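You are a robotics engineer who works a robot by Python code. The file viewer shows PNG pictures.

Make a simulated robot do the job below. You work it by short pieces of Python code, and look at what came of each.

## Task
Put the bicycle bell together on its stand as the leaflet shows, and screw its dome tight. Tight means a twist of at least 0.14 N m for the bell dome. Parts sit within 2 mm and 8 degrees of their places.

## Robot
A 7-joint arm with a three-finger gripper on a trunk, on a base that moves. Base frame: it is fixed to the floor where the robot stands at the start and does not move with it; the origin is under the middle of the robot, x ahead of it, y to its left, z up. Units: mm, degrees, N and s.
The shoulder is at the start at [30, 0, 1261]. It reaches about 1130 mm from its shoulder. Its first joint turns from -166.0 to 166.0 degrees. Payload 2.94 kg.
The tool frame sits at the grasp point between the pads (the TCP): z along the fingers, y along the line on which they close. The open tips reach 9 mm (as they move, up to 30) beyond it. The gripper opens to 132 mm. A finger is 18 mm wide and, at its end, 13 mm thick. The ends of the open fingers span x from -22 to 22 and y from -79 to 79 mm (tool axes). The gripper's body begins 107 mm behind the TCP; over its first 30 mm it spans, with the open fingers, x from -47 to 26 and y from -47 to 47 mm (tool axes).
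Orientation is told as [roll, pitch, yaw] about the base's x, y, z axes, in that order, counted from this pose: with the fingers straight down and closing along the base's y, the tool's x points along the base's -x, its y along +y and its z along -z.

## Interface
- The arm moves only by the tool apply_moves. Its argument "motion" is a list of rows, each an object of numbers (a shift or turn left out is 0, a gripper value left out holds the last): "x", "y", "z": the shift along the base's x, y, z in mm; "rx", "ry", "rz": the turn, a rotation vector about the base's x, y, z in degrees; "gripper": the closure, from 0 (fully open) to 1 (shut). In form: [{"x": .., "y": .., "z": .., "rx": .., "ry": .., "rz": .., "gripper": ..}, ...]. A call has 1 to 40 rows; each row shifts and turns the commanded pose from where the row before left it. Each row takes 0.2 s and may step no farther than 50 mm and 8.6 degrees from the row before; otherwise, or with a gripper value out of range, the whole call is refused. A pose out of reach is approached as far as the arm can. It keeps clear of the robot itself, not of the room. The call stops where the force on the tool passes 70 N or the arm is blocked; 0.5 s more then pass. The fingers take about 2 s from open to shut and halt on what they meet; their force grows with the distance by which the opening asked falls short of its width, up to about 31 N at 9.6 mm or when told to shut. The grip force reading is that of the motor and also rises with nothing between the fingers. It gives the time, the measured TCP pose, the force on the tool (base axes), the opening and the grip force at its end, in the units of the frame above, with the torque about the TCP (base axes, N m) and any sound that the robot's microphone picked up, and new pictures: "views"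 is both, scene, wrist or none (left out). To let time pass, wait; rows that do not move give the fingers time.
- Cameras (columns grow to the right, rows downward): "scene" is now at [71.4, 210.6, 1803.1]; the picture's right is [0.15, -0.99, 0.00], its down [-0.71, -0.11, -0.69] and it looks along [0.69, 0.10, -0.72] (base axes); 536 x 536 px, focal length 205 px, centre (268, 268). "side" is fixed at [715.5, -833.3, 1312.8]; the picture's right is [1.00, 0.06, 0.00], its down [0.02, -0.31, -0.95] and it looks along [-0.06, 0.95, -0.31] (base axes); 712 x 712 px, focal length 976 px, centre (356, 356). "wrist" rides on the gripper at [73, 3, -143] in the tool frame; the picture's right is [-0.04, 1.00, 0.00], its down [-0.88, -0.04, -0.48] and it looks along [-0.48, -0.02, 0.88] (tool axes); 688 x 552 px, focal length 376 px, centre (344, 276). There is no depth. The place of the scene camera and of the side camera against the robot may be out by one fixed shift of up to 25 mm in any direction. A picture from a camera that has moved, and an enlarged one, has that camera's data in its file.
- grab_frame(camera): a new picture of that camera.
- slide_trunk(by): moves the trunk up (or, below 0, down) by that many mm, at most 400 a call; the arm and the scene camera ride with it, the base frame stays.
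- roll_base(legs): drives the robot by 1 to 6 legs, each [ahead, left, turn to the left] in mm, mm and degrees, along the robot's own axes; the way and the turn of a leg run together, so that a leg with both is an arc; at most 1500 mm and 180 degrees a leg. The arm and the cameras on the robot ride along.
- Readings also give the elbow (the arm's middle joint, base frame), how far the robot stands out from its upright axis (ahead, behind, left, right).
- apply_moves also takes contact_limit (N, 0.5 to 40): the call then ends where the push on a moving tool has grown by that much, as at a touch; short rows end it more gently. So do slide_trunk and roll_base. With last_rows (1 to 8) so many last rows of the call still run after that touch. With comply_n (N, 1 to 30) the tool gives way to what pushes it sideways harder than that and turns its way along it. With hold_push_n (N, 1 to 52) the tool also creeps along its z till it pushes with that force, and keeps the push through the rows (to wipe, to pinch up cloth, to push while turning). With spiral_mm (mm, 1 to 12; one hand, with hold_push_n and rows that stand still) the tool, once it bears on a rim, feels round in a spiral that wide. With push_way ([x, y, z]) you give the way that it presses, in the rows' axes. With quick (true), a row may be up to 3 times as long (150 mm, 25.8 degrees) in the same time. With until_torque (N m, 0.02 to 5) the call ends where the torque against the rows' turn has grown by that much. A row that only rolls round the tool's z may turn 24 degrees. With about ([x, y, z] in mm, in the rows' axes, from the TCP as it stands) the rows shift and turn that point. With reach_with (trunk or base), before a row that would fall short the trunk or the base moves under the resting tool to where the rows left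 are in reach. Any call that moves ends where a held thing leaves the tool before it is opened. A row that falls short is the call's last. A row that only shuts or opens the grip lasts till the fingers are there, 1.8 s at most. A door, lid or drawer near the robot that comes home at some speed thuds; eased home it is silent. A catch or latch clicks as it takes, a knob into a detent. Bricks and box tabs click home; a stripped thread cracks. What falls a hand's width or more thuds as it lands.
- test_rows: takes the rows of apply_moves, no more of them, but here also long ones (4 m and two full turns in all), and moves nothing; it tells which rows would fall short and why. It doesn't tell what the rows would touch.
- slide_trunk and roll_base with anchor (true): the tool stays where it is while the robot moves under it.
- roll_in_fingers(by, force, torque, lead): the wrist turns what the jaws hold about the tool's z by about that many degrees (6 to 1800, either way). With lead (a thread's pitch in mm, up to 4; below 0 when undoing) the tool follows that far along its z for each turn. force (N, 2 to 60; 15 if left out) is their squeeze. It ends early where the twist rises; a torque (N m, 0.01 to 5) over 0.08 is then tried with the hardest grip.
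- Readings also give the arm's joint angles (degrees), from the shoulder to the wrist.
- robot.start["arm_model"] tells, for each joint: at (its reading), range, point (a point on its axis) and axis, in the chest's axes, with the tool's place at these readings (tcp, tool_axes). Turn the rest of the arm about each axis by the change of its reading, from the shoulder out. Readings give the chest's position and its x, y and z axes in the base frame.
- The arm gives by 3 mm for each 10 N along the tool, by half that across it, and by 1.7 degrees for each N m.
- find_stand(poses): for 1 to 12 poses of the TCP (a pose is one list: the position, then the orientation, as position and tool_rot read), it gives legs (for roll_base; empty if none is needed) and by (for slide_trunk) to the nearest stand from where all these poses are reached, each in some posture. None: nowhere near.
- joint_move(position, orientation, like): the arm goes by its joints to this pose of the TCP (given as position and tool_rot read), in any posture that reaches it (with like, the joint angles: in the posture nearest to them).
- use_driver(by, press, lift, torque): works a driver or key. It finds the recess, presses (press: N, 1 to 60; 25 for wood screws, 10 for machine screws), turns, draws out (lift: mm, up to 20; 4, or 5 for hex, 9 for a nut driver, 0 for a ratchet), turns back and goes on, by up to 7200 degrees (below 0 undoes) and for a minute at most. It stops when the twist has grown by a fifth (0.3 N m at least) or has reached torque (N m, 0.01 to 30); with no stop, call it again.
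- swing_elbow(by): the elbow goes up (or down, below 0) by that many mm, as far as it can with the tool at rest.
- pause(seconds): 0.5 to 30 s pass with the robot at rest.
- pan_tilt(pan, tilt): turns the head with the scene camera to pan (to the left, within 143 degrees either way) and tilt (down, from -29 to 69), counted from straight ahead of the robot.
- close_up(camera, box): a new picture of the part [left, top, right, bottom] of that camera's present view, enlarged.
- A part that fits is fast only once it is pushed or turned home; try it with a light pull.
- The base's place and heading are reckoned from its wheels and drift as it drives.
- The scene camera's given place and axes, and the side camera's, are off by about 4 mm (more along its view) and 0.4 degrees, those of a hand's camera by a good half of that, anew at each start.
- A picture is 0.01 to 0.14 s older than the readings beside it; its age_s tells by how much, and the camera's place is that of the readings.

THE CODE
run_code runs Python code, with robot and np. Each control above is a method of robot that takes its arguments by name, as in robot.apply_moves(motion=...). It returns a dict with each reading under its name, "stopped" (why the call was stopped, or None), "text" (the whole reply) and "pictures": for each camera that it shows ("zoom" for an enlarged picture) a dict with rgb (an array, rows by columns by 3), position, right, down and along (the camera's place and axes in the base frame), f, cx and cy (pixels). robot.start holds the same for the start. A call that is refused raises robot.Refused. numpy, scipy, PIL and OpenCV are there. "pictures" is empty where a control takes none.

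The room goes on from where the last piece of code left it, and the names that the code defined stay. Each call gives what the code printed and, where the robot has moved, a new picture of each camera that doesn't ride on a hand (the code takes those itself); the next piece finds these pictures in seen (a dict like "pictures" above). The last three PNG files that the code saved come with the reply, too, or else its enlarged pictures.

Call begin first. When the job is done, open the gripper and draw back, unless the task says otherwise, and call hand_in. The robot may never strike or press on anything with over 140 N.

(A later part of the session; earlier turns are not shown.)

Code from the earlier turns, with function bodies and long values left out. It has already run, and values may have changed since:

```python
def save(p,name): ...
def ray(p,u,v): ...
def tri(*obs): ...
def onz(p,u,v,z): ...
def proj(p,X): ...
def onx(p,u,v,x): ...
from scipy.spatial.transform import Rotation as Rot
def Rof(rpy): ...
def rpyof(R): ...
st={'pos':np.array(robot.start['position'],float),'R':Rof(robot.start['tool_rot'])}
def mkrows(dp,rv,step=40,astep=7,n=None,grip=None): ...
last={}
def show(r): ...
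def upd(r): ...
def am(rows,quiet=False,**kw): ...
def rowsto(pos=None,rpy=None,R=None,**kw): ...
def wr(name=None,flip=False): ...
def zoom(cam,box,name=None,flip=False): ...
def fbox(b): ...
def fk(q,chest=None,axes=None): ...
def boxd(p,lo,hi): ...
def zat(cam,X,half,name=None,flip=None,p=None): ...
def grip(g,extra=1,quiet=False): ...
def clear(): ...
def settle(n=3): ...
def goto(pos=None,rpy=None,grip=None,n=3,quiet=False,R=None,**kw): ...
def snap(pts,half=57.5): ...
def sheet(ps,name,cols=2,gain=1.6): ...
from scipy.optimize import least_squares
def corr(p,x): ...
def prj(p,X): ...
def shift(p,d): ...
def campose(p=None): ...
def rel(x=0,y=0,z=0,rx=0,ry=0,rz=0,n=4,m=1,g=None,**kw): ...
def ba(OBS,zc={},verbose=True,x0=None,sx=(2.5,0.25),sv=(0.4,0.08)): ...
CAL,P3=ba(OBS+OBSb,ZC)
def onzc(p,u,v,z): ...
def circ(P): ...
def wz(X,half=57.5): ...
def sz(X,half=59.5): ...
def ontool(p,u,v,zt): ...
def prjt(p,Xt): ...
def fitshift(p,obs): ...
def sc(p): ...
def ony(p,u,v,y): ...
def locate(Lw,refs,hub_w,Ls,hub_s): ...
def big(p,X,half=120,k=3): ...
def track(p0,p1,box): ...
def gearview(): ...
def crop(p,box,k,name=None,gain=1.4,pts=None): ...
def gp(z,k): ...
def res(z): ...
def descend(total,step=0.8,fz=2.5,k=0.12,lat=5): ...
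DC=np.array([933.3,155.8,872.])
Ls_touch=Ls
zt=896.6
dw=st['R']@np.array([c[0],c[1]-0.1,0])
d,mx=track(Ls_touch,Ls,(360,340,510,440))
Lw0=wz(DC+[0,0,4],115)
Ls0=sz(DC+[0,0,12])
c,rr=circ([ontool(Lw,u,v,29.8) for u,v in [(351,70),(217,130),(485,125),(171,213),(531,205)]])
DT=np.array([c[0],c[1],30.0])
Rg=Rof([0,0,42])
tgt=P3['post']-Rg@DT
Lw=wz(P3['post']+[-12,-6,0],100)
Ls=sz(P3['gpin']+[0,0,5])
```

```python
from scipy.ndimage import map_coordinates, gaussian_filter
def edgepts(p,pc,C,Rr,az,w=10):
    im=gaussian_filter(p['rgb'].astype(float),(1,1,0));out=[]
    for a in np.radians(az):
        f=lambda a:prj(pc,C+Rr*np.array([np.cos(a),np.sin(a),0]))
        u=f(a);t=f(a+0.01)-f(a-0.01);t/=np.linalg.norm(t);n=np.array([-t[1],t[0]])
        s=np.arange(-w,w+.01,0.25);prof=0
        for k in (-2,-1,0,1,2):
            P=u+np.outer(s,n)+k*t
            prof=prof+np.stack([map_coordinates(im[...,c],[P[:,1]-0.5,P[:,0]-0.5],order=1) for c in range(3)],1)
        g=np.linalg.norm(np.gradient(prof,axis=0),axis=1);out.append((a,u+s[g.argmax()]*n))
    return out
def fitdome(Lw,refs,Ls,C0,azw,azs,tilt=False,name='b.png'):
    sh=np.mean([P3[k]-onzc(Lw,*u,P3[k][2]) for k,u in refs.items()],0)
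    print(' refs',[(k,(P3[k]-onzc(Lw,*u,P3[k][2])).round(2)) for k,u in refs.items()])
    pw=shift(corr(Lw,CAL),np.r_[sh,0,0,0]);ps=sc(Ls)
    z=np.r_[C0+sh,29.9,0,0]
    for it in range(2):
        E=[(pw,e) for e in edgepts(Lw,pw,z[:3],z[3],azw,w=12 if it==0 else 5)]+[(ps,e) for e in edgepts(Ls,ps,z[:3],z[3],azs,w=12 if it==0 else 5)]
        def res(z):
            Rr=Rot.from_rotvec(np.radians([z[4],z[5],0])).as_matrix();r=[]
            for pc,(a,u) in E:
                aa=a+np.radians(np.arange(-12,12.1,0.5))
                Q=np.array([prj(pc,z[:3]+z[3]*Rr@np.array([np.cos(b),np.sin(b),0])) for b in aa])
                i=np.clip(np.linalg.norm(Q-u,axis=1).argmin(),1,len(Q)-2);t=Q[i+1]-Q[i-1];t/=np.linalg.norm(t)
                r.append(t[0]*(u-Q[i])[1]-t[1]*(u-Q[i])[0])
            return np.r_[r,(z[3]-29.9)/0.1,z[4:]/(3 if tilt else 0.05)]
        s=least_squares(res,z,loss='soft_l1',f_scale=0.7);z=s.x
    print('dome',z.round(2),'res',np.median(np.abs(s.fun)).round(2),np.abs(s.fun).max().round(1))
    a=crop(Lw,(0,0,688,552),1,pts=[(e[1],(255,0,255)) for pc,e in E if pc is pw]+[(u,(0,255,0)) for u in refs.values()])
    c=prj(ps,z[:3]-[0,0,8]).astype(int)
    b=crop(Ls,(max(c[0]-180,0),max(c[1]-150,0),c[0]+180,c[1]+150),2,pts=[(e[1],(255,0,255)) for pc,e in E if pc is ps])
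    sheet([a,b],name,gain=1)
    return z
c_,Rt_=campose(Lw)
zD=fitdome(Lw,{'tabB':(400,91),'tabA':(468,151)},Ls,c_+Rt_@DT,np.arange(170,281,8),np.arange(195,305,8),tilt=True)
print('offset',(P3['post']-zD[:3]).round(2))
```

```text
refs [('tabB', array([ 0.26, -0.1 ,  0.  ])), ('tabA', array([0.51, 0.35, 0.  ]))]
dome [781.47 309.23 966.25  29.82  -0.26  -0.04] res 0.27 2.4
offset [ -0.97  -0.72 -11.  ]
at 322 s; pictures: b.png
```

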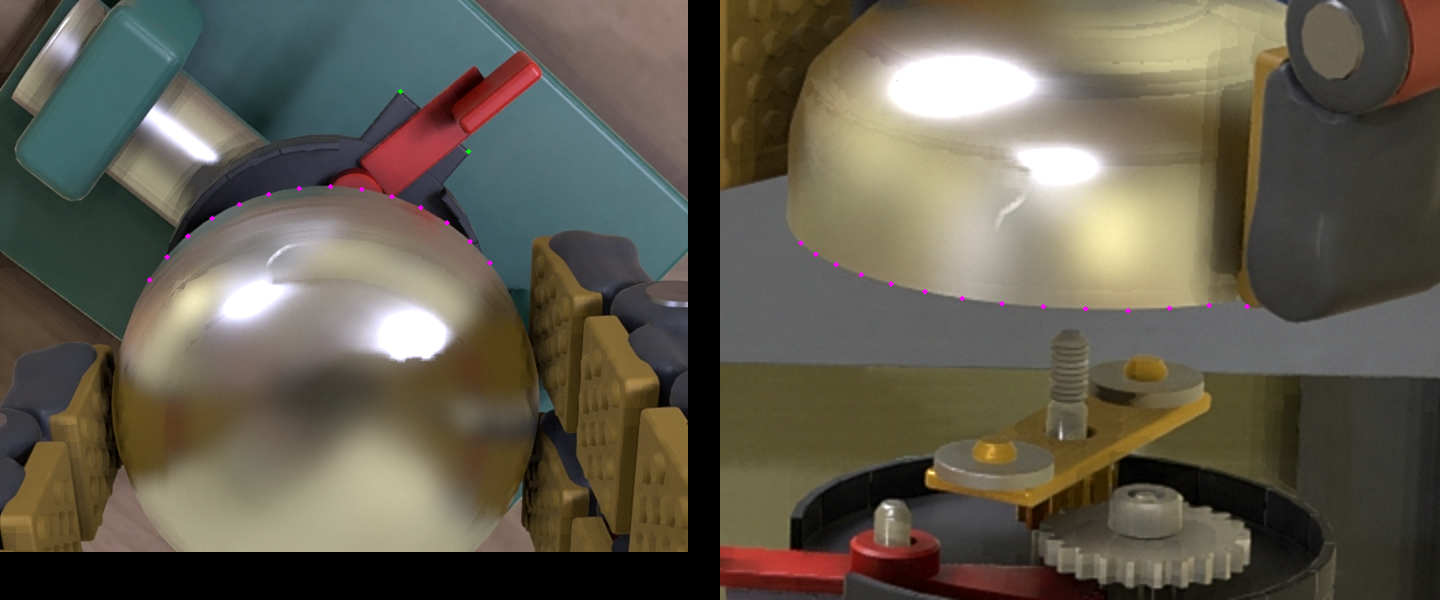

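```python
off=P3['post']-zD[:3]
rel(x=off[0],y=off[1],z=-6,m=3,n=1)
r=am([{'z':-1.0}]*12+[{'x':0.}]*3,contact_limit=3.0)
rel()
Lw=wz(P3['post']+[-12,-6,-14],100);Ls=sz(P3['gpin']+[0,0,5])
def corners(Lw,guess,k=5,h=20):
    return [crop(Lw,(int(u[0])-h,int(u[1])-h,int(u[0])+h,int(u[1])+h),k) for u in guess]
gs=[prj(corr(Lw,CAL),P3[k]) for k in('tabB','tabA')];print(np.round(gs))
sheet([Lw,big(Ls,P3['post']+[0,0,-10],half=180,k=2)],'a.png',gain=1.4)
```

```text
pos [780.4, 308.0, 992.5] cam-tcp [781.6 308.7 992.2] [-0.2  -0.02 41.73] mF None w 59.0 ff 18.8
t 326.3 pos [781.0, 308.1, 980.2] rot [-0.1, 0.0, 41.7] F [-0.2, 0.4, -0.1] T [0.04, 0.0, 0.02] w 59.0 ff 18.6 stop None
   q [-34.0, -2.6, 22.3, 91.2, 0.0, 68.8, -99.1] elb [560.6, 647.0, 1360.2]
   >> mean force: [-0.3, -0.16, -0.35]
   >> joints allow a turn about the tool's z of: [270.0, -70.0]
pos [781.0, 308.1, 980.2] cam-tcp [780.1 308.8 980.5] [-0.17 -0.05 41.73] mF [0.28, -0.01, -0.14] w 59.0 ff 18.2
[[405. 108.]
 [479. 175.]]
crop origin 158 158 scale 2
at 327 s; pictures: scene, side, a.png
```

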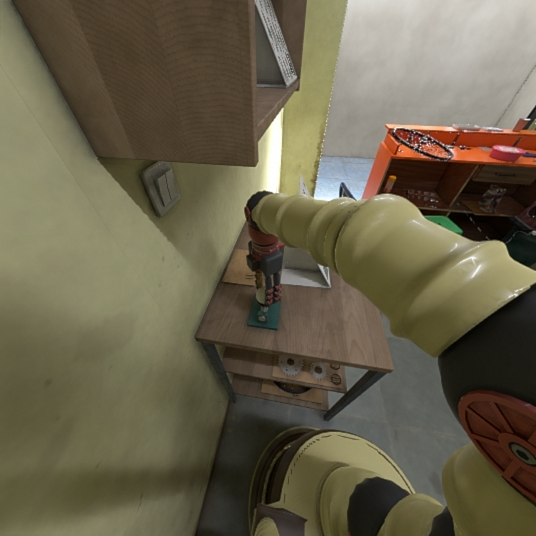

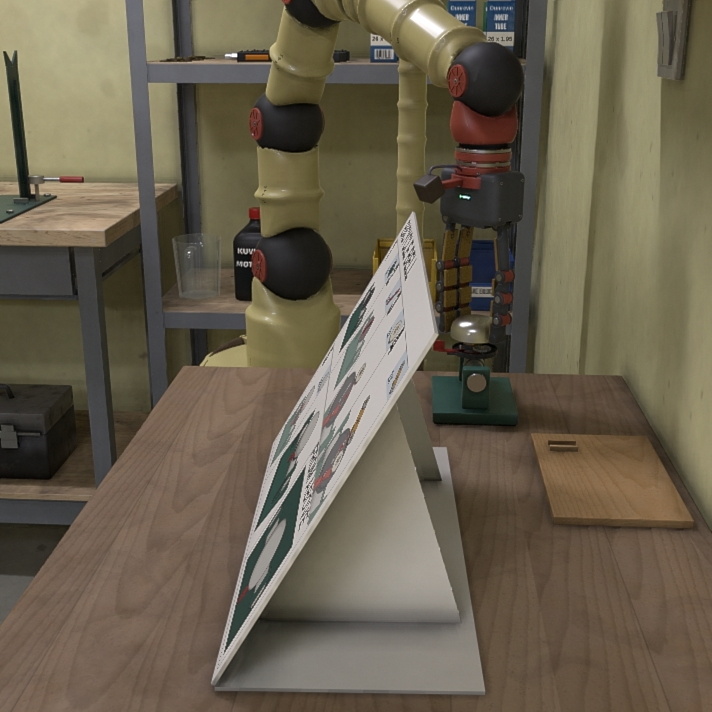

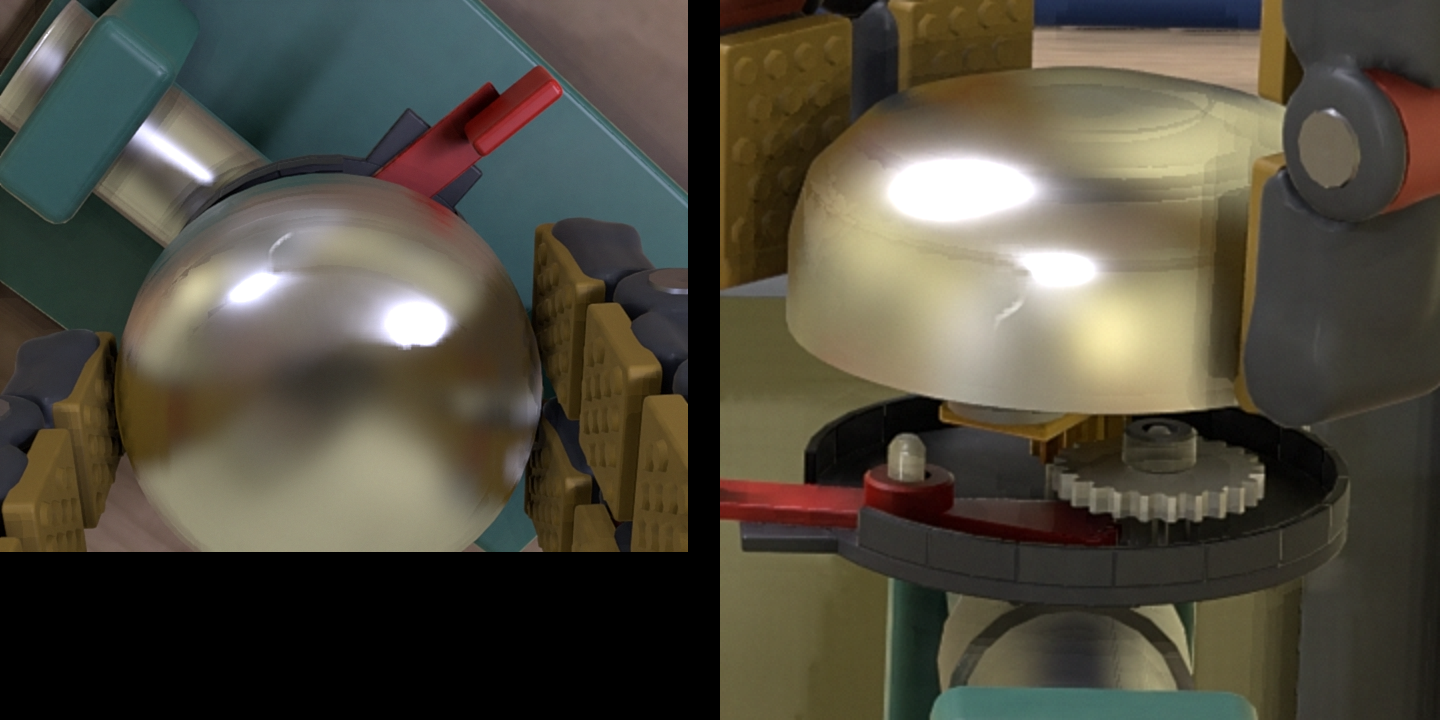

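```python
c_,Rt_=campose(Lw)
zD=fitdome(Lw,{'tabB':(409,108),'tabA':(482,173)},Ls,c_+Rt_@DT,np.r_[np.arange(186,212,8),np.arange(236,281,6)],np.arange(190,300,8))
off=P3['post']-zD[:3];print('offset',off.round(2))
Lw_ref=Lw
```

```text
refs [('tabB', array([ 0.42, -0.49,  0.  ])), ('tabA', array([ 0.57, -0.15,  0.  ]))]
dome [780.57 308.79 948.87  29.85  -0.    -0.01] res 0.28 4.9
offset [-0.07 -0.28  6.38]
at 327 s; pictures: b.png
```

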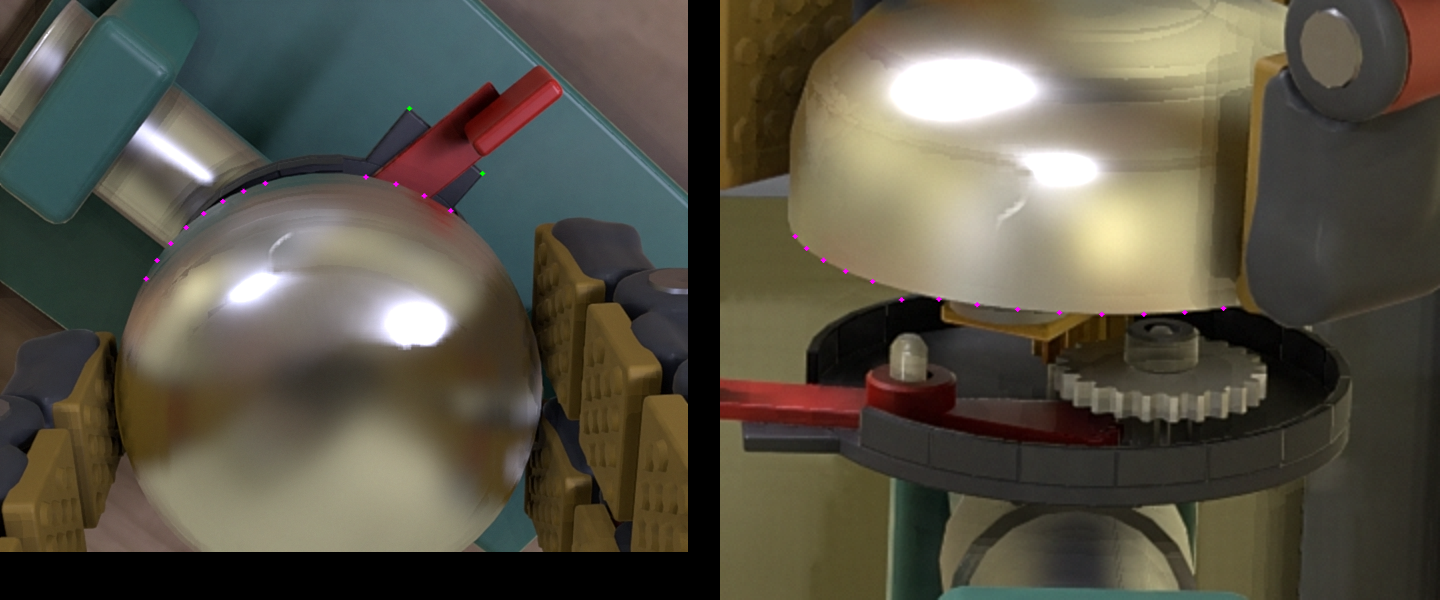

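```python
rel(x=-0.05,y=-0.25,z=-0.8)
print(descend(13,step=0.8,fz=1.3))
Lw=wz(P3['post']+[-12,-6,-18],100);Ls=sz(P3['gpin']+[0,0,5])
gs=[prj(corr(Lw,CAL),P3[k]) for k in('tabB','tabA')];print(np.round(gs))
sheet([Lw,big(Ls,P3['post']+[0,0,-10],half=180,k=2)],'a.png',gain=1.4)
```

```text
pos [780.8, 307.8, 977.8] cam-tcp [780.9 308.4 979.6] [-0.07 -0.06 41.66] mF [0.12, 0.21, -0.54] w 59.0 ff 18.8
pos [779.9, 308.6, 978.8] cam-tcp [780.6 307.1 978.2] [-0.1   0.04 41.64] mF [-0.02, -0.1, -0.33] w 59.0 ff 17.8
pos [779.8, 308.4, 976.9] cam-tcp [779.7 309.1 978.3] [-0.09 -0.07 41.76] mF [0.01, 0.23, -0.11] w 59.0 ff 17.9
pos [779.3, 308.1, 976.8] cam-tcp [779.9 308.2 976.8] [-0.18  0.08 41.65] mF [-0.18, -0.2, -0.12] w 59.0 ff 18.1
pos [779.6, 308.7, 975.4] cam-tcp [779.  308.4 975.3] [-0.19 -0.03 41.69] mF [-0.38, -0.5, -0.18] w 59.0 ff 18.4
pos [780.4, 307.9, 975.2] cam-tcp [780.3 308.6 975.3] [-0.19 -0.01 41.72] mF [0.21, -0.01, -0.35] w 59.0 ff 18.4
pos [780.0, 308.5, 975.2] cam-tcp [780.7 309.3 974.7] [-0.06 -0.02 41.69] mF [0.85, -0.7, 0.31] w 59.0 ff 19.1
pos [778.7, 308.4, 973.4] cam-tcp [780.9 308.2 973.5] [-0.16 -0.14 41.75] mF [1.09, -0.38, 1.19] w 59.0 ff 18.5
pos [778.9, 308.2, 972.0] cam-tcp [779.8 308.4 971.6] [-0.14 -0.1  41.68] mF [1.58, 0.17, -0.49] w 59.0 ff 18.2
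pos [780.6, 308.5, 971.6] cam-tcp [781.4 308.5 971. ] [ 0.02 -0.2  41.69] mF [2.31, 0.6, -0.38] w 59.0 ff 18.6
pos [780.6, 308.5, 971.6] cam-tcp [781.4 308.5 971. ] [ 0.04 -0.19 41.68] mF [1.85, 0.43, 2.15] w 59.0 ff 18.0
7.999999999999999
[[408. 109.]
 [485. 179.]]
crop origin 158 158 scale 2
at 340 s; pictures: scene, side, a.png
```

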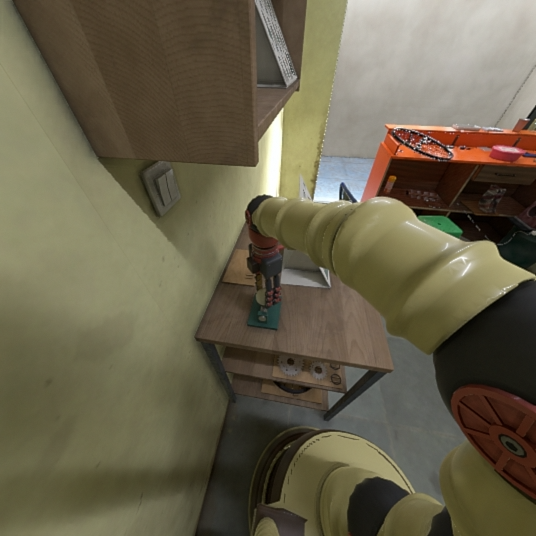

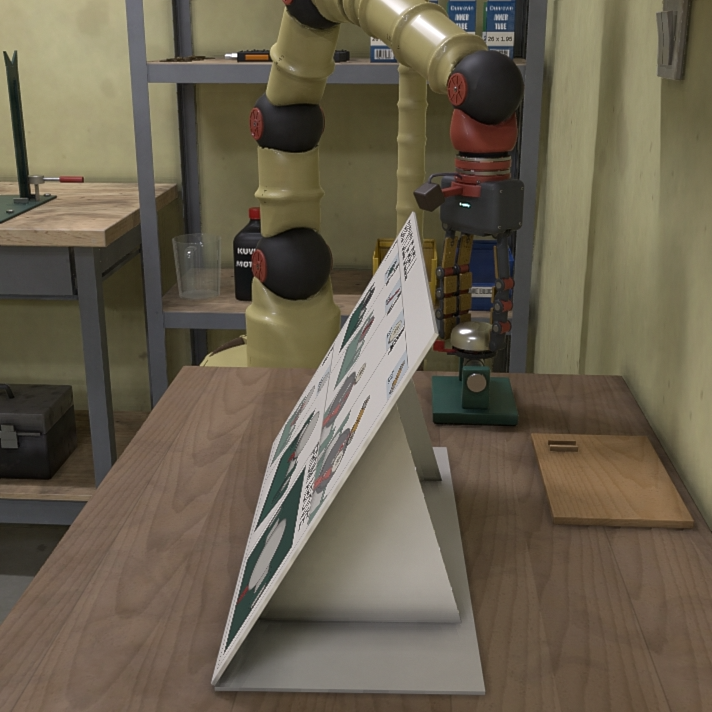

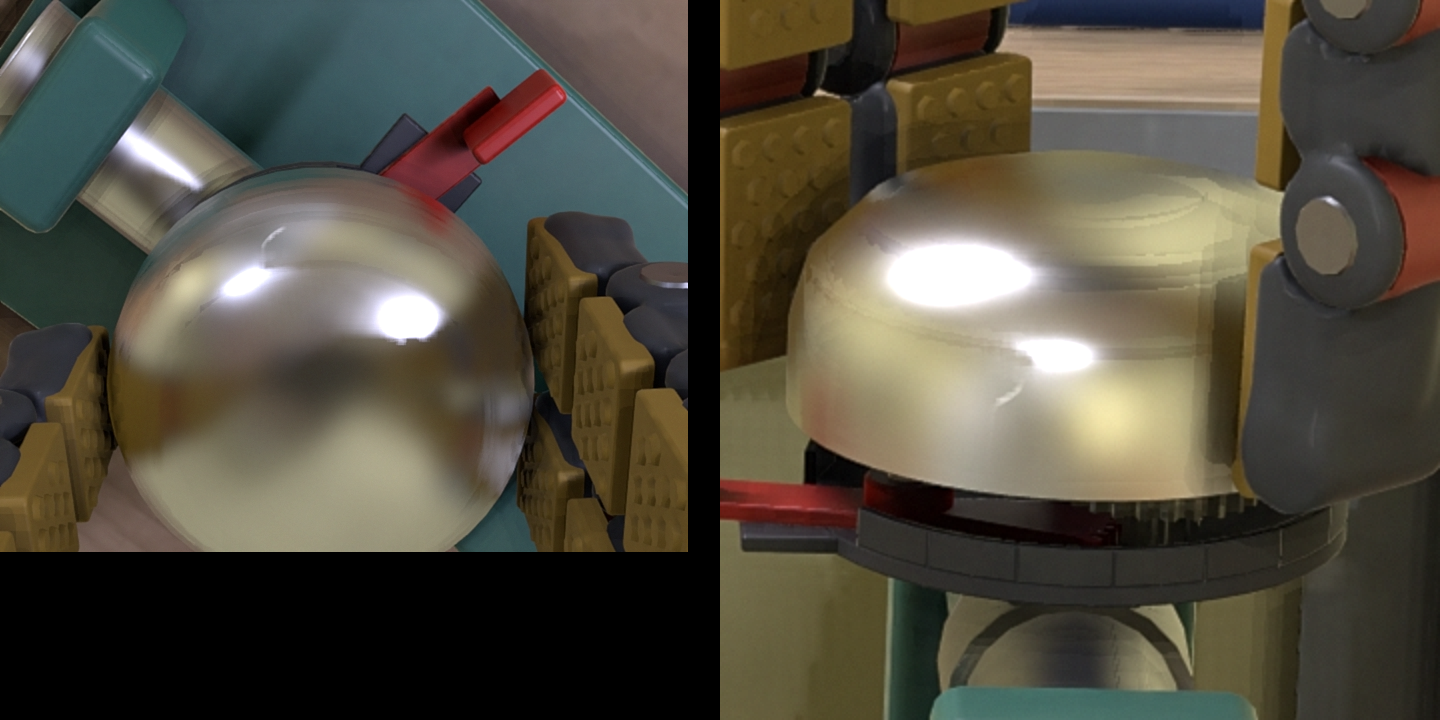

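```python
c_,Rt_=campose(Lw)
zD=fitdome(Lw,{'tabB':(405,113),'tabA':(482,181)},Ls,c_+Rt_@DT,np.r_[np.arange(186,212,8),np.arange(246,281,6)],np.arange(190,300,8))
Ls_start=Ls
def meanT(n=6):
    T=[];F=[]
    for i in range(n):
        r=am([{'x':0.}],quiet=True);T.append(r['ft_torque']);F.append(r['wrist_force'])
    return np.mean(F,0).round(2),np.mean(T,0).round(3)
rel(x=0.25,y=0.05,z=-0.2)
print(meanT())
def turn(deg,per=6,dz=0,lim=0.10,quiet=False):
    n=max(1,int(round(abs(deg)/per)))
    F=np.array(last.get('mean force') or [0,0,0],float);d=np.where(np.abs(F[:2])>0.7,F[:2]*0.1,0)
    r=am([{'rz':deg/n,'z':dz/n,'x':d[0]/n,'y':d[1]/n}]*n,quiet=True,until_torque=lim)
    stop=r['stopped'];T0=r['ft_torque']
    r=am([{'x':0.}]*4,quiet=True)
    if not quiet: print('pos',r['position'],'yaw',r['tool_rot'][2],'mF',r.get('mean force'),'T',T0,r['ft_torque'],'w',r['grip_width'],'STOP' if stop else '')
    for l in r['text'].split('\n'):
        if 'sound' in l or 'heard' in l: print(l)
    return stop
settle(4)
for i in range(4):
    if turn(-24,dz=-0.05): break
Ls=sz(P3['gpin']+[0,0,5]);Lw=wz(P3['post']+[-5,0,-18],110)
sheet([Lw,big(Ls,P3['post']+[0,0,-10],half=180,k=2)],'a.png',gain=1.4)
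```

```text
refs [('tabB', array([-0.63, -0.04,  0.  ])), ('tabA', array([-0.46,  0.2 ,  0.  ]))]
dome [780.85 308.99 939.81  29.85  -0.    -0.01] res 0.27 0.9
pos [780.7, 308.5, 971.6] cam-tcp [781.4 308.5 971.1] [ 0.06 -0.21 41.65] mF [1.4, 1.16, 2.69] w 59.0 ff 18.6
(array([1.37, 1.13, 2.08]), array([ 0.09 , -0.005, -0.038]))
pos [780.7, 308.3, 971.6] yaw 17.7 mF [-3.05, 0.32, 2.81] T [-0.01, 0.01, 0.02] [-0.03, 0.01, 0.0] w 59.0 
pos [780.7, 308.2, 971.5] yaw -6.4 mF [-3.41, -0.11, 2.76] T [-0.07, 0.05, 0.01] [-0.05, 0.06, 0.01] w 59.0 
pos [780.5, 308.2, 971.5] yaw -30.3 mF [1.48, -2.93, 1.67] T [-0.03, -0.04, 0.02] [-0.03, -0.03, 0.02] w 59.0 
pos [780.2, 308.1, 971.4] yaw -54.2 mF [0.47, 0.58, 2.4] T [-0.02, -0.02, 0.03] [-0.01, 0.03, -0.05] w 59.0 
crop origin 158 158 scale 2
at 352 s; pictures: scene, side, b.png, a.png
```

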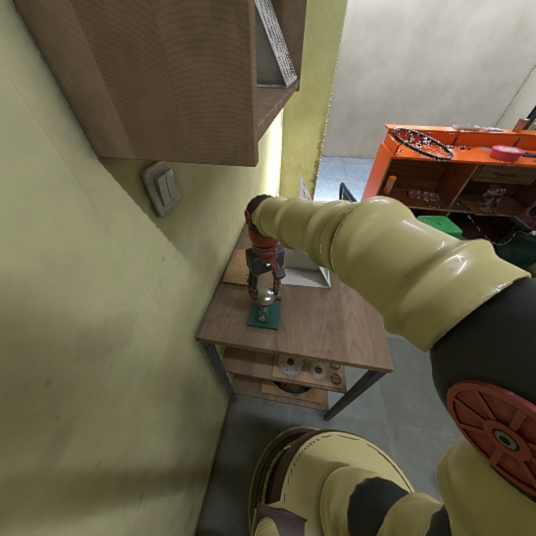

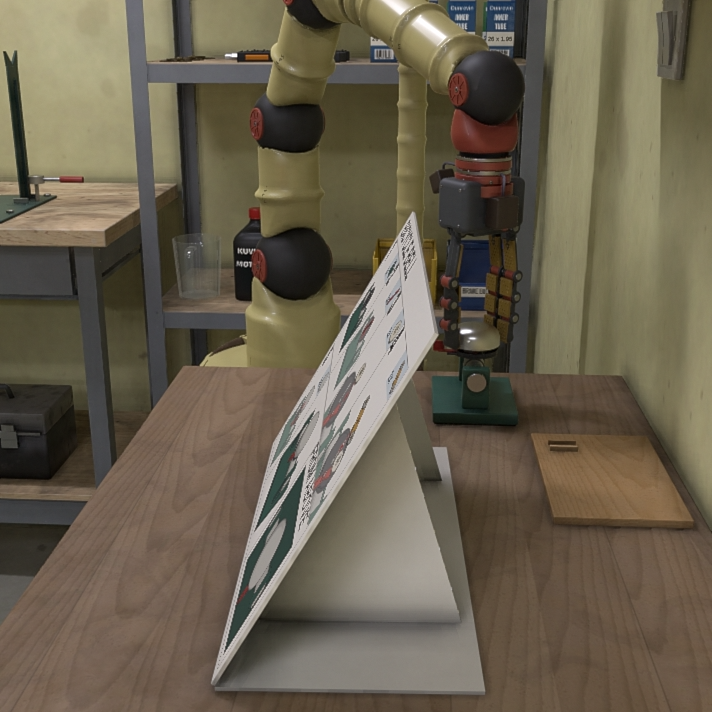

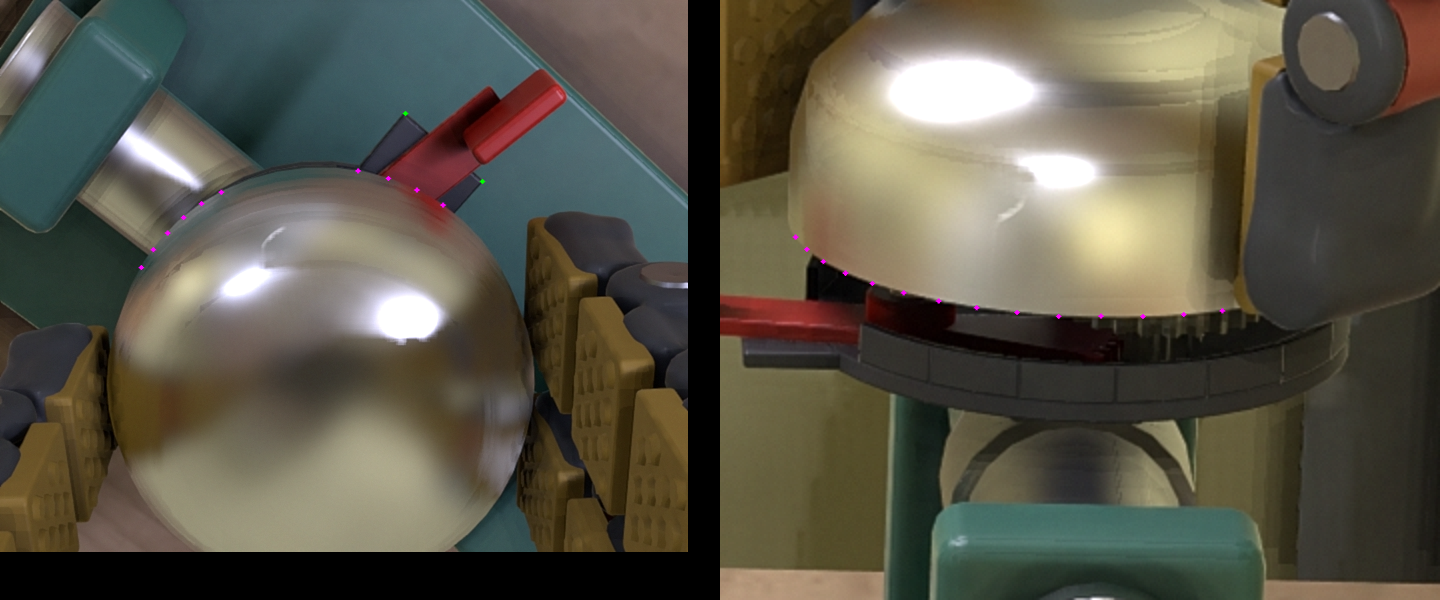

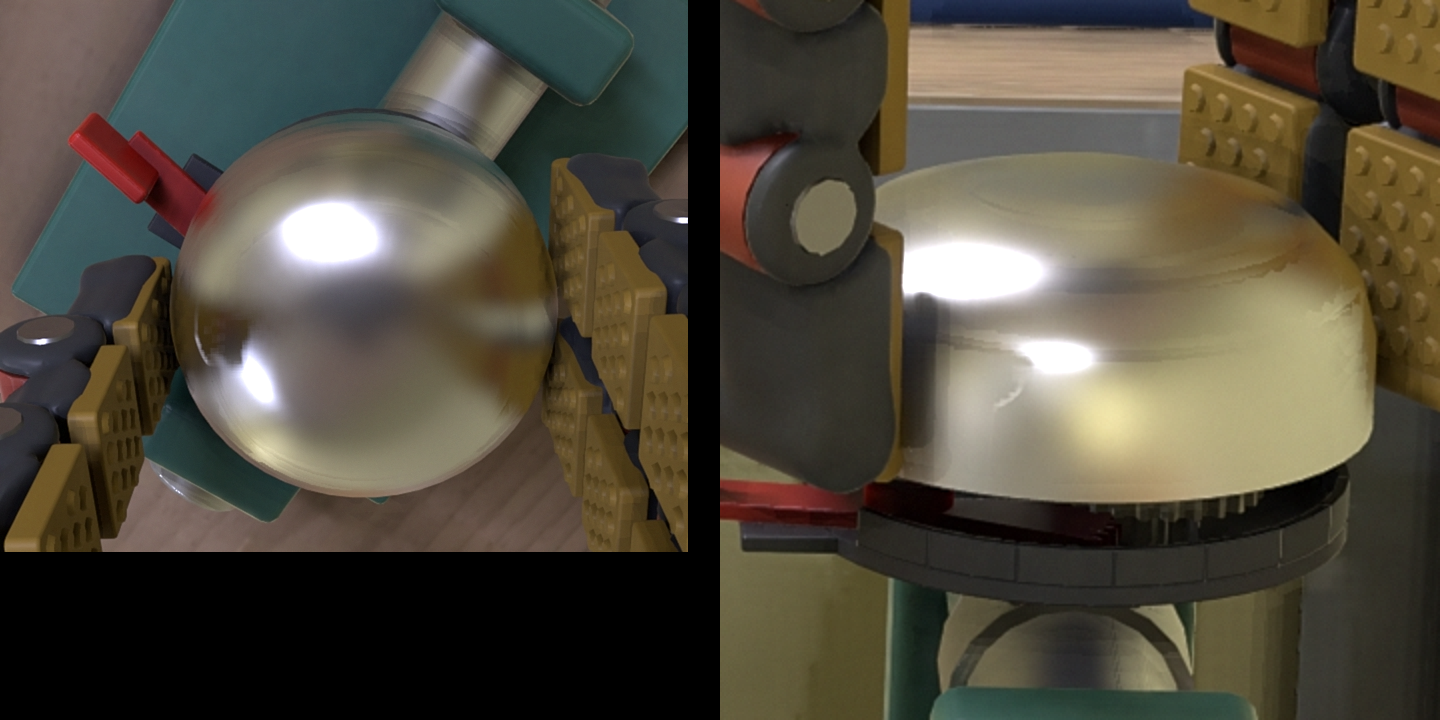

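```python
def edge_row(p,u0,u1,v0,v1,sign):
    g=gaussian_filter(p['rgb'].astype(float).sum(2),(1,0))[v0:v1,u0:u1].mean(1);d=np.gradient(g)*sign;i=int(d[1:-1].argmax())+1
    return v0+i+0.5*(d[i-1]-d[i+1])/(d[i-1]-2*d[i]+d[i+1])
def gap(Ls):
    rim=edge_row(Ls,335,365,385,445,-1)
    ref=edge_row(Ls,335,365,495,510,1)
    return round((ref-rim)*0.215,2),round(rim,2),round(ref,2)
print(gap(Ls_start),gap(Ls))
for i in range(4):
    r=rel(z=0.7)
    if r['mean force'][2]<-2.0: break
Ls=sz(P3['gpin']+[0,0,5]);print(gap(Ls))
```

```text
(20.13, 407.96, 501.58) (21.18, 409.02, 507.54)
pos [780.3, 308.1, 971.4] cam-tcp [780.1 307.1 970.5] [ -0.15   0.37 -54.16] mF [1.41, 1.44, 0.15] w 59.0 ff 19.1
pos [780.3, 308.1, 971.4] cam-tcp [780.  307.1 970.5] [ -0.15   0.39 -54.16] mF [1.13, 1.07, -2.77] w 59.0 ff 18.9
(21.24, 408.95, 507.75)
at 354 s; pictures: scene, side, 706_zoom.png
```

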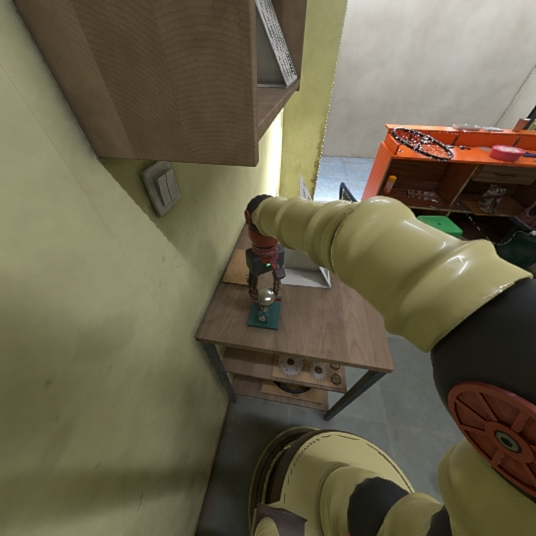

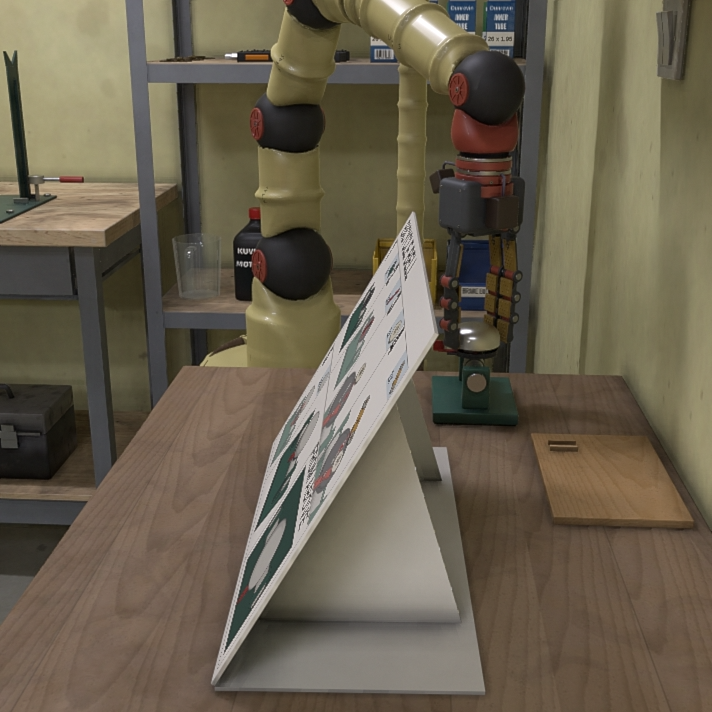

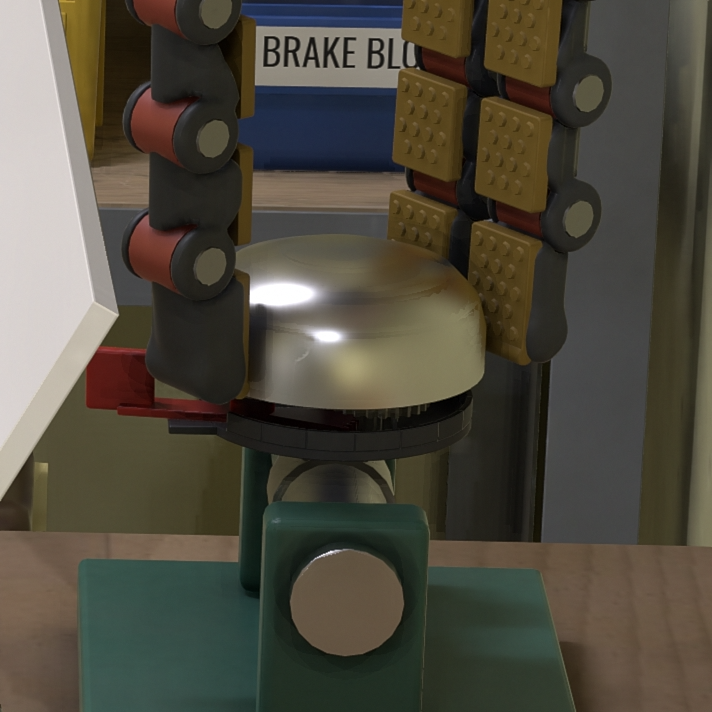

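```python
rel(z=-0.8)
BOX=[423,291,423+119,291+119]
def sview(): return sz(P3['gpin']+[0,0,5])
S_ref=sview()
def state():
    p=sview();d,mx=track(S_ref,p,(250,500,440,690));d2,_=track(S_ref,p,(80,380,150,420))
    rim=edge_row(p,335,365,400,436,-1)-d[1]
    print('   rim row %.2f  z %.2f  stand shift px %s lever %s'%(rim,939.6-(rim-409)*0.215,d.round(1),d2.round(1)))
    return p,rim
GOPEN=0.49;GL=0.575
def sounds(r):
    for l in r['text'].split('\n'):
        if any(w in l.lower() for w in('sound','heard','click','crack','thud','left the')): print('   !!',l)
def regrip(g,yaw=42):
    r=am([{'gripper':GOPEN}]+[{'x':0.}]*2,quiet=True);sounds(r)
    d=yaw-last['tool_rot'][2];n=int(np.ceil(abs(d)/8))
    r=am([{'rz':d/n}]*n+[{'x':0.}],quiet=True,contact_limit=8);sounds(r)
    r=am([{'gripper':g}]+[{'x':0.}]*5,quiet=True);sounds(r)
    return r
def stroke(deg=96,per=5,lim=0.10,g=GL):
    r=regrip(g);F0=r.get('mean force');ff=r['finger_force']
    F=np.array(F0);d=np.where(np.abs(F[:2])>0.7,F[:2]*0.08,0);n=int(round(deg/per))
    r=am([{'rz':-deg/n,'z':-0.7*deg/360/n,'x':d[0]/n,'y':d[1]/n}]*n,quiet=True,until_torque=lim);sounds(r)
    stop=r['stopped'];T0=r['ft_torque']
    r=am([{'x':0.}]*4,quiet=True)
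    print('grip',ff,'F0',F0,'-> z',r['position'][2],'yaw',r['tool_rot'],'mF',r.get('mean force'),'Tz',T0[2],r['ft_torque'][2],'STOP' if stop else '')
    return stop
state()
for i in range(4):
    s_=stroke();p,rim=state()
    if s_: break
sheet([p,wz(P3['post']+[-5,0,-18],110)],'a.png',gain=1.4)
```

```text
pos [780.3, 308.1, 971.4] cam-tcp [780.  307.1 970.5] [ -0.15   0.39 -54.16] mF [1.25, 1.46, -1.16] w 59.0 ff 18.6
   rim row 408.95  z 939.61  stand shift px [-0.  0.] lever [-0.  0.]
grip 7.7 F0 [0.42, -0.78, 0.38] -> z 970.9 yaw [0.0, 0.5, -53.7] mF [1.12, 1.21, -0.19] Tz 0.04 -0.01 
   rim row 409.87  z 939.41  stand shift px [-0. -0.] lever [-0.1  0. ]
grip 5.8 F0 [-1.75, 0.08, 1.24] -> z 971.2 yaw [-0.2, 0.3, -54.4] mF [0.36, 4.13, 0.01] Tz 0.04 0.02 
   rim row 410.88  z 939.19  stand shift px [-0.  0.] lever [-0.  0.]
grip 6.6 F0 [0.43, -0.14, 0.22] -> z 971.3 yaw [-0.2, 0.2, -53.7] mF [0.52, 1.6, 0.05] Tz 0.02 -0.06 
   rim row 411.79  z 939.00  stand shift px [-0.  0.] lever [-0.1  0.1]
grip 6.2 F0 [0.26, -0.44, -0.12] -> z 971.3 yaw [-0.1, 0.5, -53.7] mF [0.69, 1.27, 0.3] Tz 0.04 -0.05 
   rim row 412.74  z 938.80  stand shift px [-0.  0.] lever [-0.2  0.1]
at 400 s; pictures: scene, side, a.png
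```

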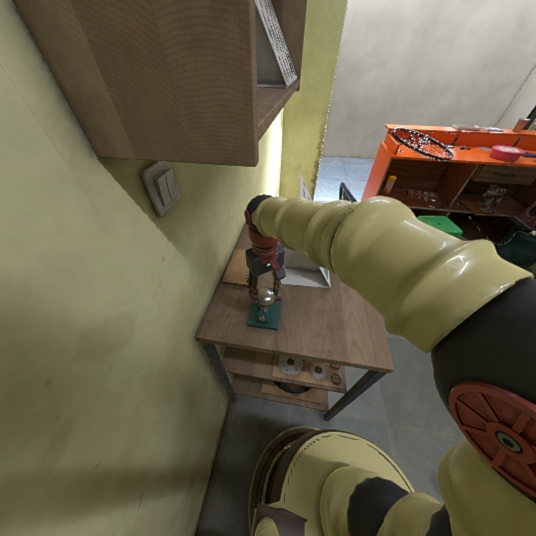

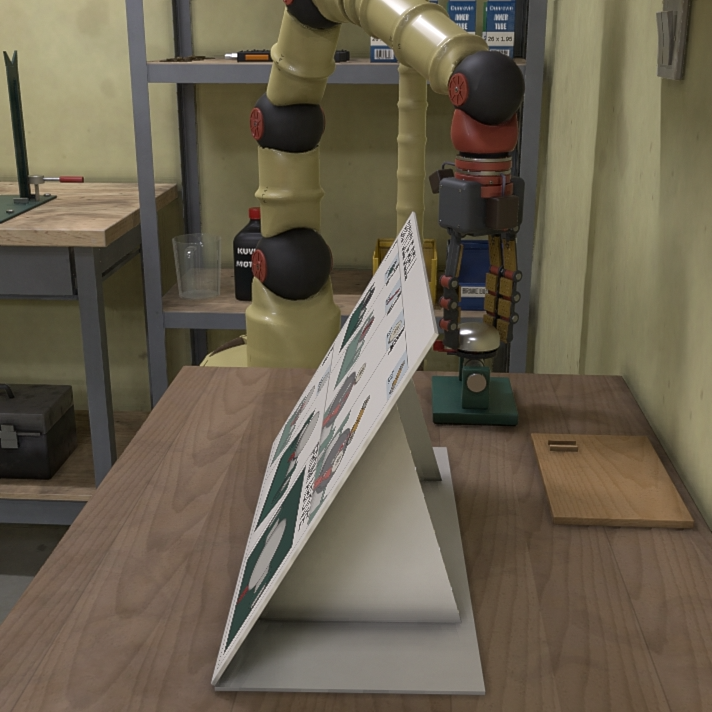

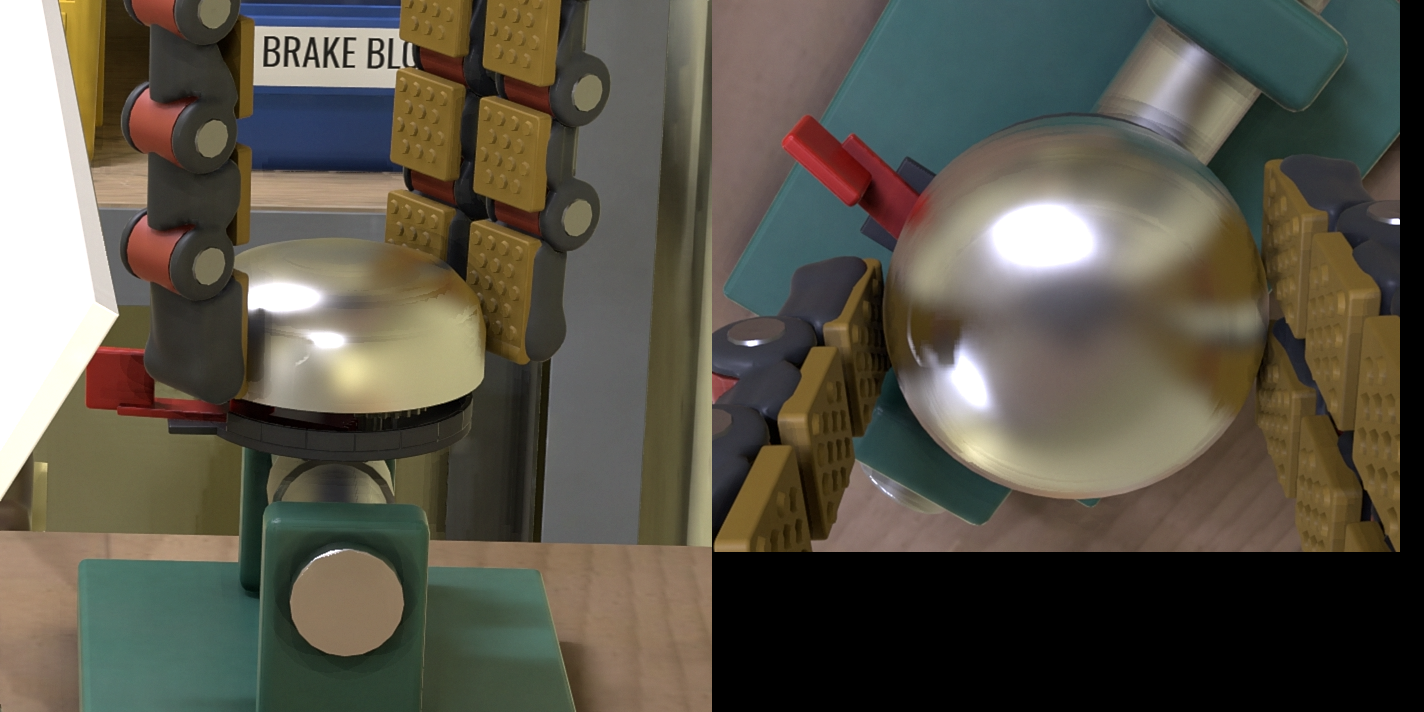

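```python
prev=rim
for i in range(8):
    s_=stroke(per=4);p,rim=state()
    if s_ or rim-prev<0.6: break
    prev=rim
sheet([p,wz(P3['post']+[-5,0,-18],110)],'a.png',gain=1.4)
```

```text
grip 7.0 F0 [-0.03, 1.69, 0.81] -> z 970.0 yaw [-0.1, 0.5, -53.9] mF [0.97, 0.62, 0.07] Tz 0.04 -0.01 
   rim row 413.68  z 938.59  stand shift px [-0.1  0.1] lever [-0.2  0.1]
grip 5.7 F0 [0.11, 0.54, 0.53] -> z 970.1 yaw [-0.1, 0.2, -54.3] mF [0.99, 1.51, -0.06] Tz 0.04 0.0 
   rim row 414.59  z 938.40  stand shift px [-0.1  0.1] lever [-0.3  0.1]
grip 6.5 F0 [-0.13, 0.03, 0.06] -> z 972.0 yaw [-0.2, 0.2, -54.0] mF [1.07, 2.02, -0.16] Tz 0.0 -0.02 
   rim row 415.41  z 938.22  stand shift px [-0.   0.1] lever [-0.2  0.1]
grip 5.9 F0 [0.44, -0.65, 0.1] -> z 971.1 yaw [-0.1, 0.5, -54.0] mF [0.83, 1.43, 0.35] Tz 0.03 0.01 
   rim row 416.36  z 938.02  stand shift px [-0.1  0.1] lever [-0.3  0.1]
grip 7.1 F0 [0.12, -0.61, 0.15] -> z 970.9 yaw [-0.1, 0.6, -53.9] mF [1.41, 1.31, -0.13] Tz 0.03 -0.03 
   rim row 417.17  z 937.84  stand shift px [-0.1  0.1] lever [-0.3  0.2]
grip 7.9 F0 [0.42, -0.29, 0.49] -> z 971.0 yaw [0.0, 0.5, -54.1] mF [-0.69, 4.14, 0.24] Tz 0.0 0.03 
   rim row 418.05  z 937.65  stand shift px [0.  0.2] lever [-0.3  0.2]
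grip 6.8 F0 [0.75, -0.87, 0.07] -> z 971.6 yaw [-0.1, 0.5, -53.6] mF [0.68, 1.35, 0.02] Tz -0.03 -0.01 
   rim row 418.84  z 937.48  stand shift px [0.  0.2] lever [-0.3  0.2]
grip 6.3 F0 [-0.57, 0.0, 0.01] -> z 970.8 yaw [0.0, 0.5, -53.8] mF [0.97, 1.26, 0.11] Tz 0.02 -0.03 
   rim row 419.79  z 937.28  stand shift px [-0.   0.2] lever [-0.3  0.2]
at 497 s; pictures: scene, side, a.png
```

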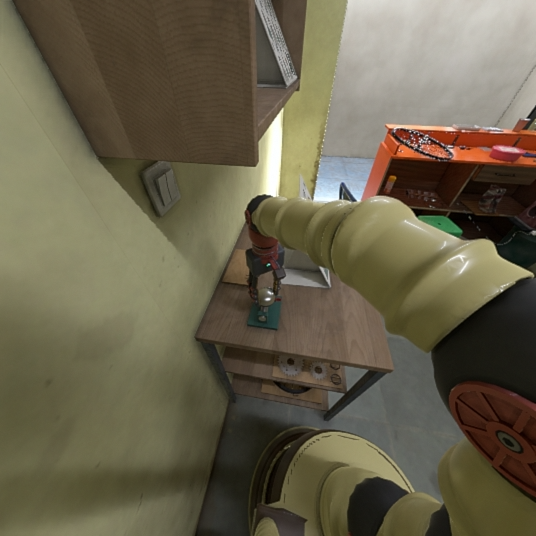

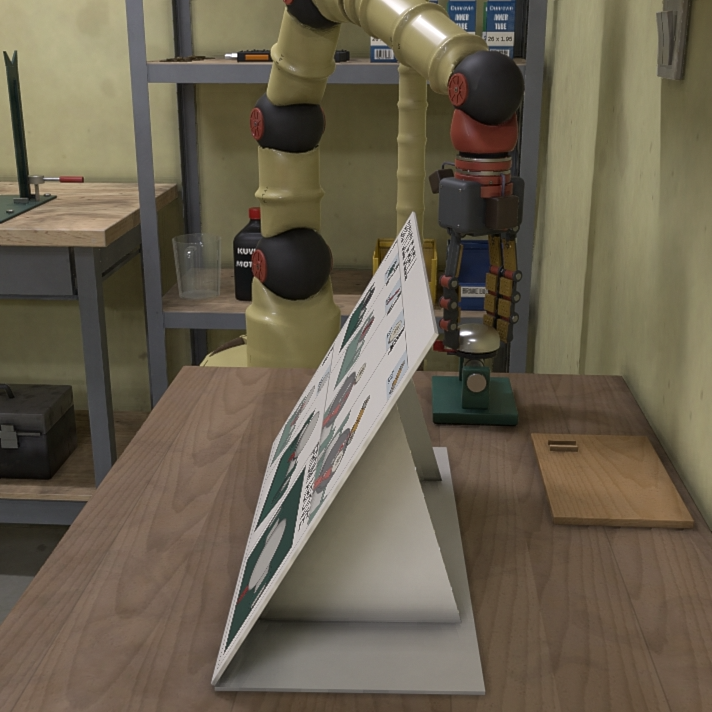

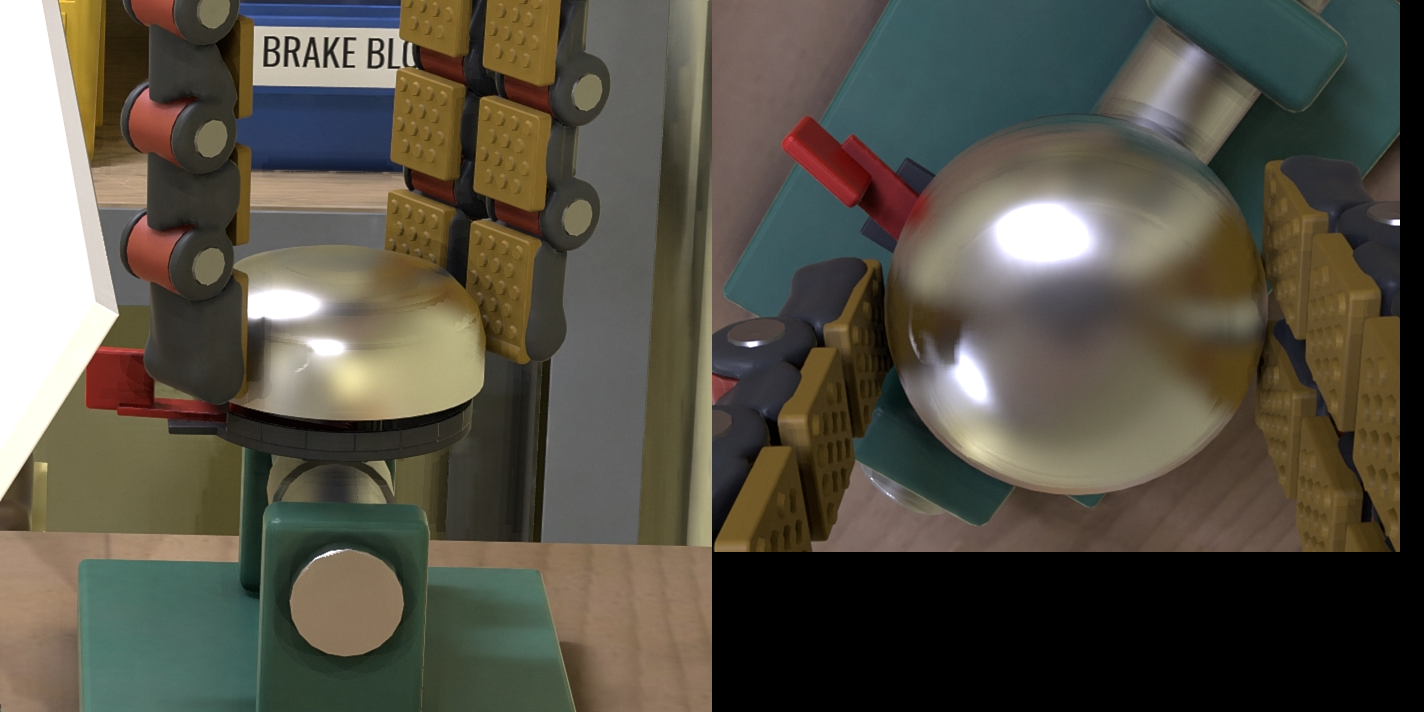

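```python
am([{'gripper':GOPEN}]+[{'x':0.}]*2,quiet=True)
rel(z=-2.0,y=0.2,m=2)
prev=rim
for i in range(8):
    s_=stroke(per=3);p,rim=state()
    if s_ or rim-prev<0.6: break
    prev=rim
sheet([p,wz(P3['post']+[-5,0,-18],110)],'a.png',gain=1.4)
```

```text
pos [781.1, 307.0, 968.9] cam-tcp [780.8 306.3 968.7] [ -0.05   0.38 -54.44] mF [0.02, 0.33, 0.41] w 67.2 ff 0.0
grip 6.1 F0 [0.7, -0.98, 0.03] -> z 969.6 yaw [-0.1, 0.1, -53.3] mF [0.93, 1.77, -0.21] Tz 0.04 -0.04 
   rim row 420.76  z 937.07  stand shift px [-0.1  0.2] lever [-0.5  0.1]
t 525.3 pos [780.5, 307.9, 969.4] rot [-0.1, 0.6, -35.1] F [-0.6, 0.7, 0.0] T [0.01, 0.04, -0.05] w 58.7 ff 6.3 stop stopped in row 27: the torque grew by the amount asked; the commanded pose is now the measured one
   q [-34.1, -1.9, 22.2, 91.9, -0.3, 68.0, -21.9] elb [566.1, 647.3, 1359.8]
   >> joints allow a turn about the tool's z of: [190.0, -150.0]
   >> stopped in row 27: the torque grew by the amount asked; the commanded pose is now the measured one
grip 6.0 F0 [0.27, 0.62, -0.05] -> z 969.4 yaw [-0.1, 0.5, -35.1] mF [-0.12, 1.01, 0.05] Tz -0.05 -0.03 STOP
   rim row 421.58  z 936.90  stand shift px [-0.1  0.2] lever [-0.4  0.3]
at 526 s; pictures: scene, side, a.png
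```

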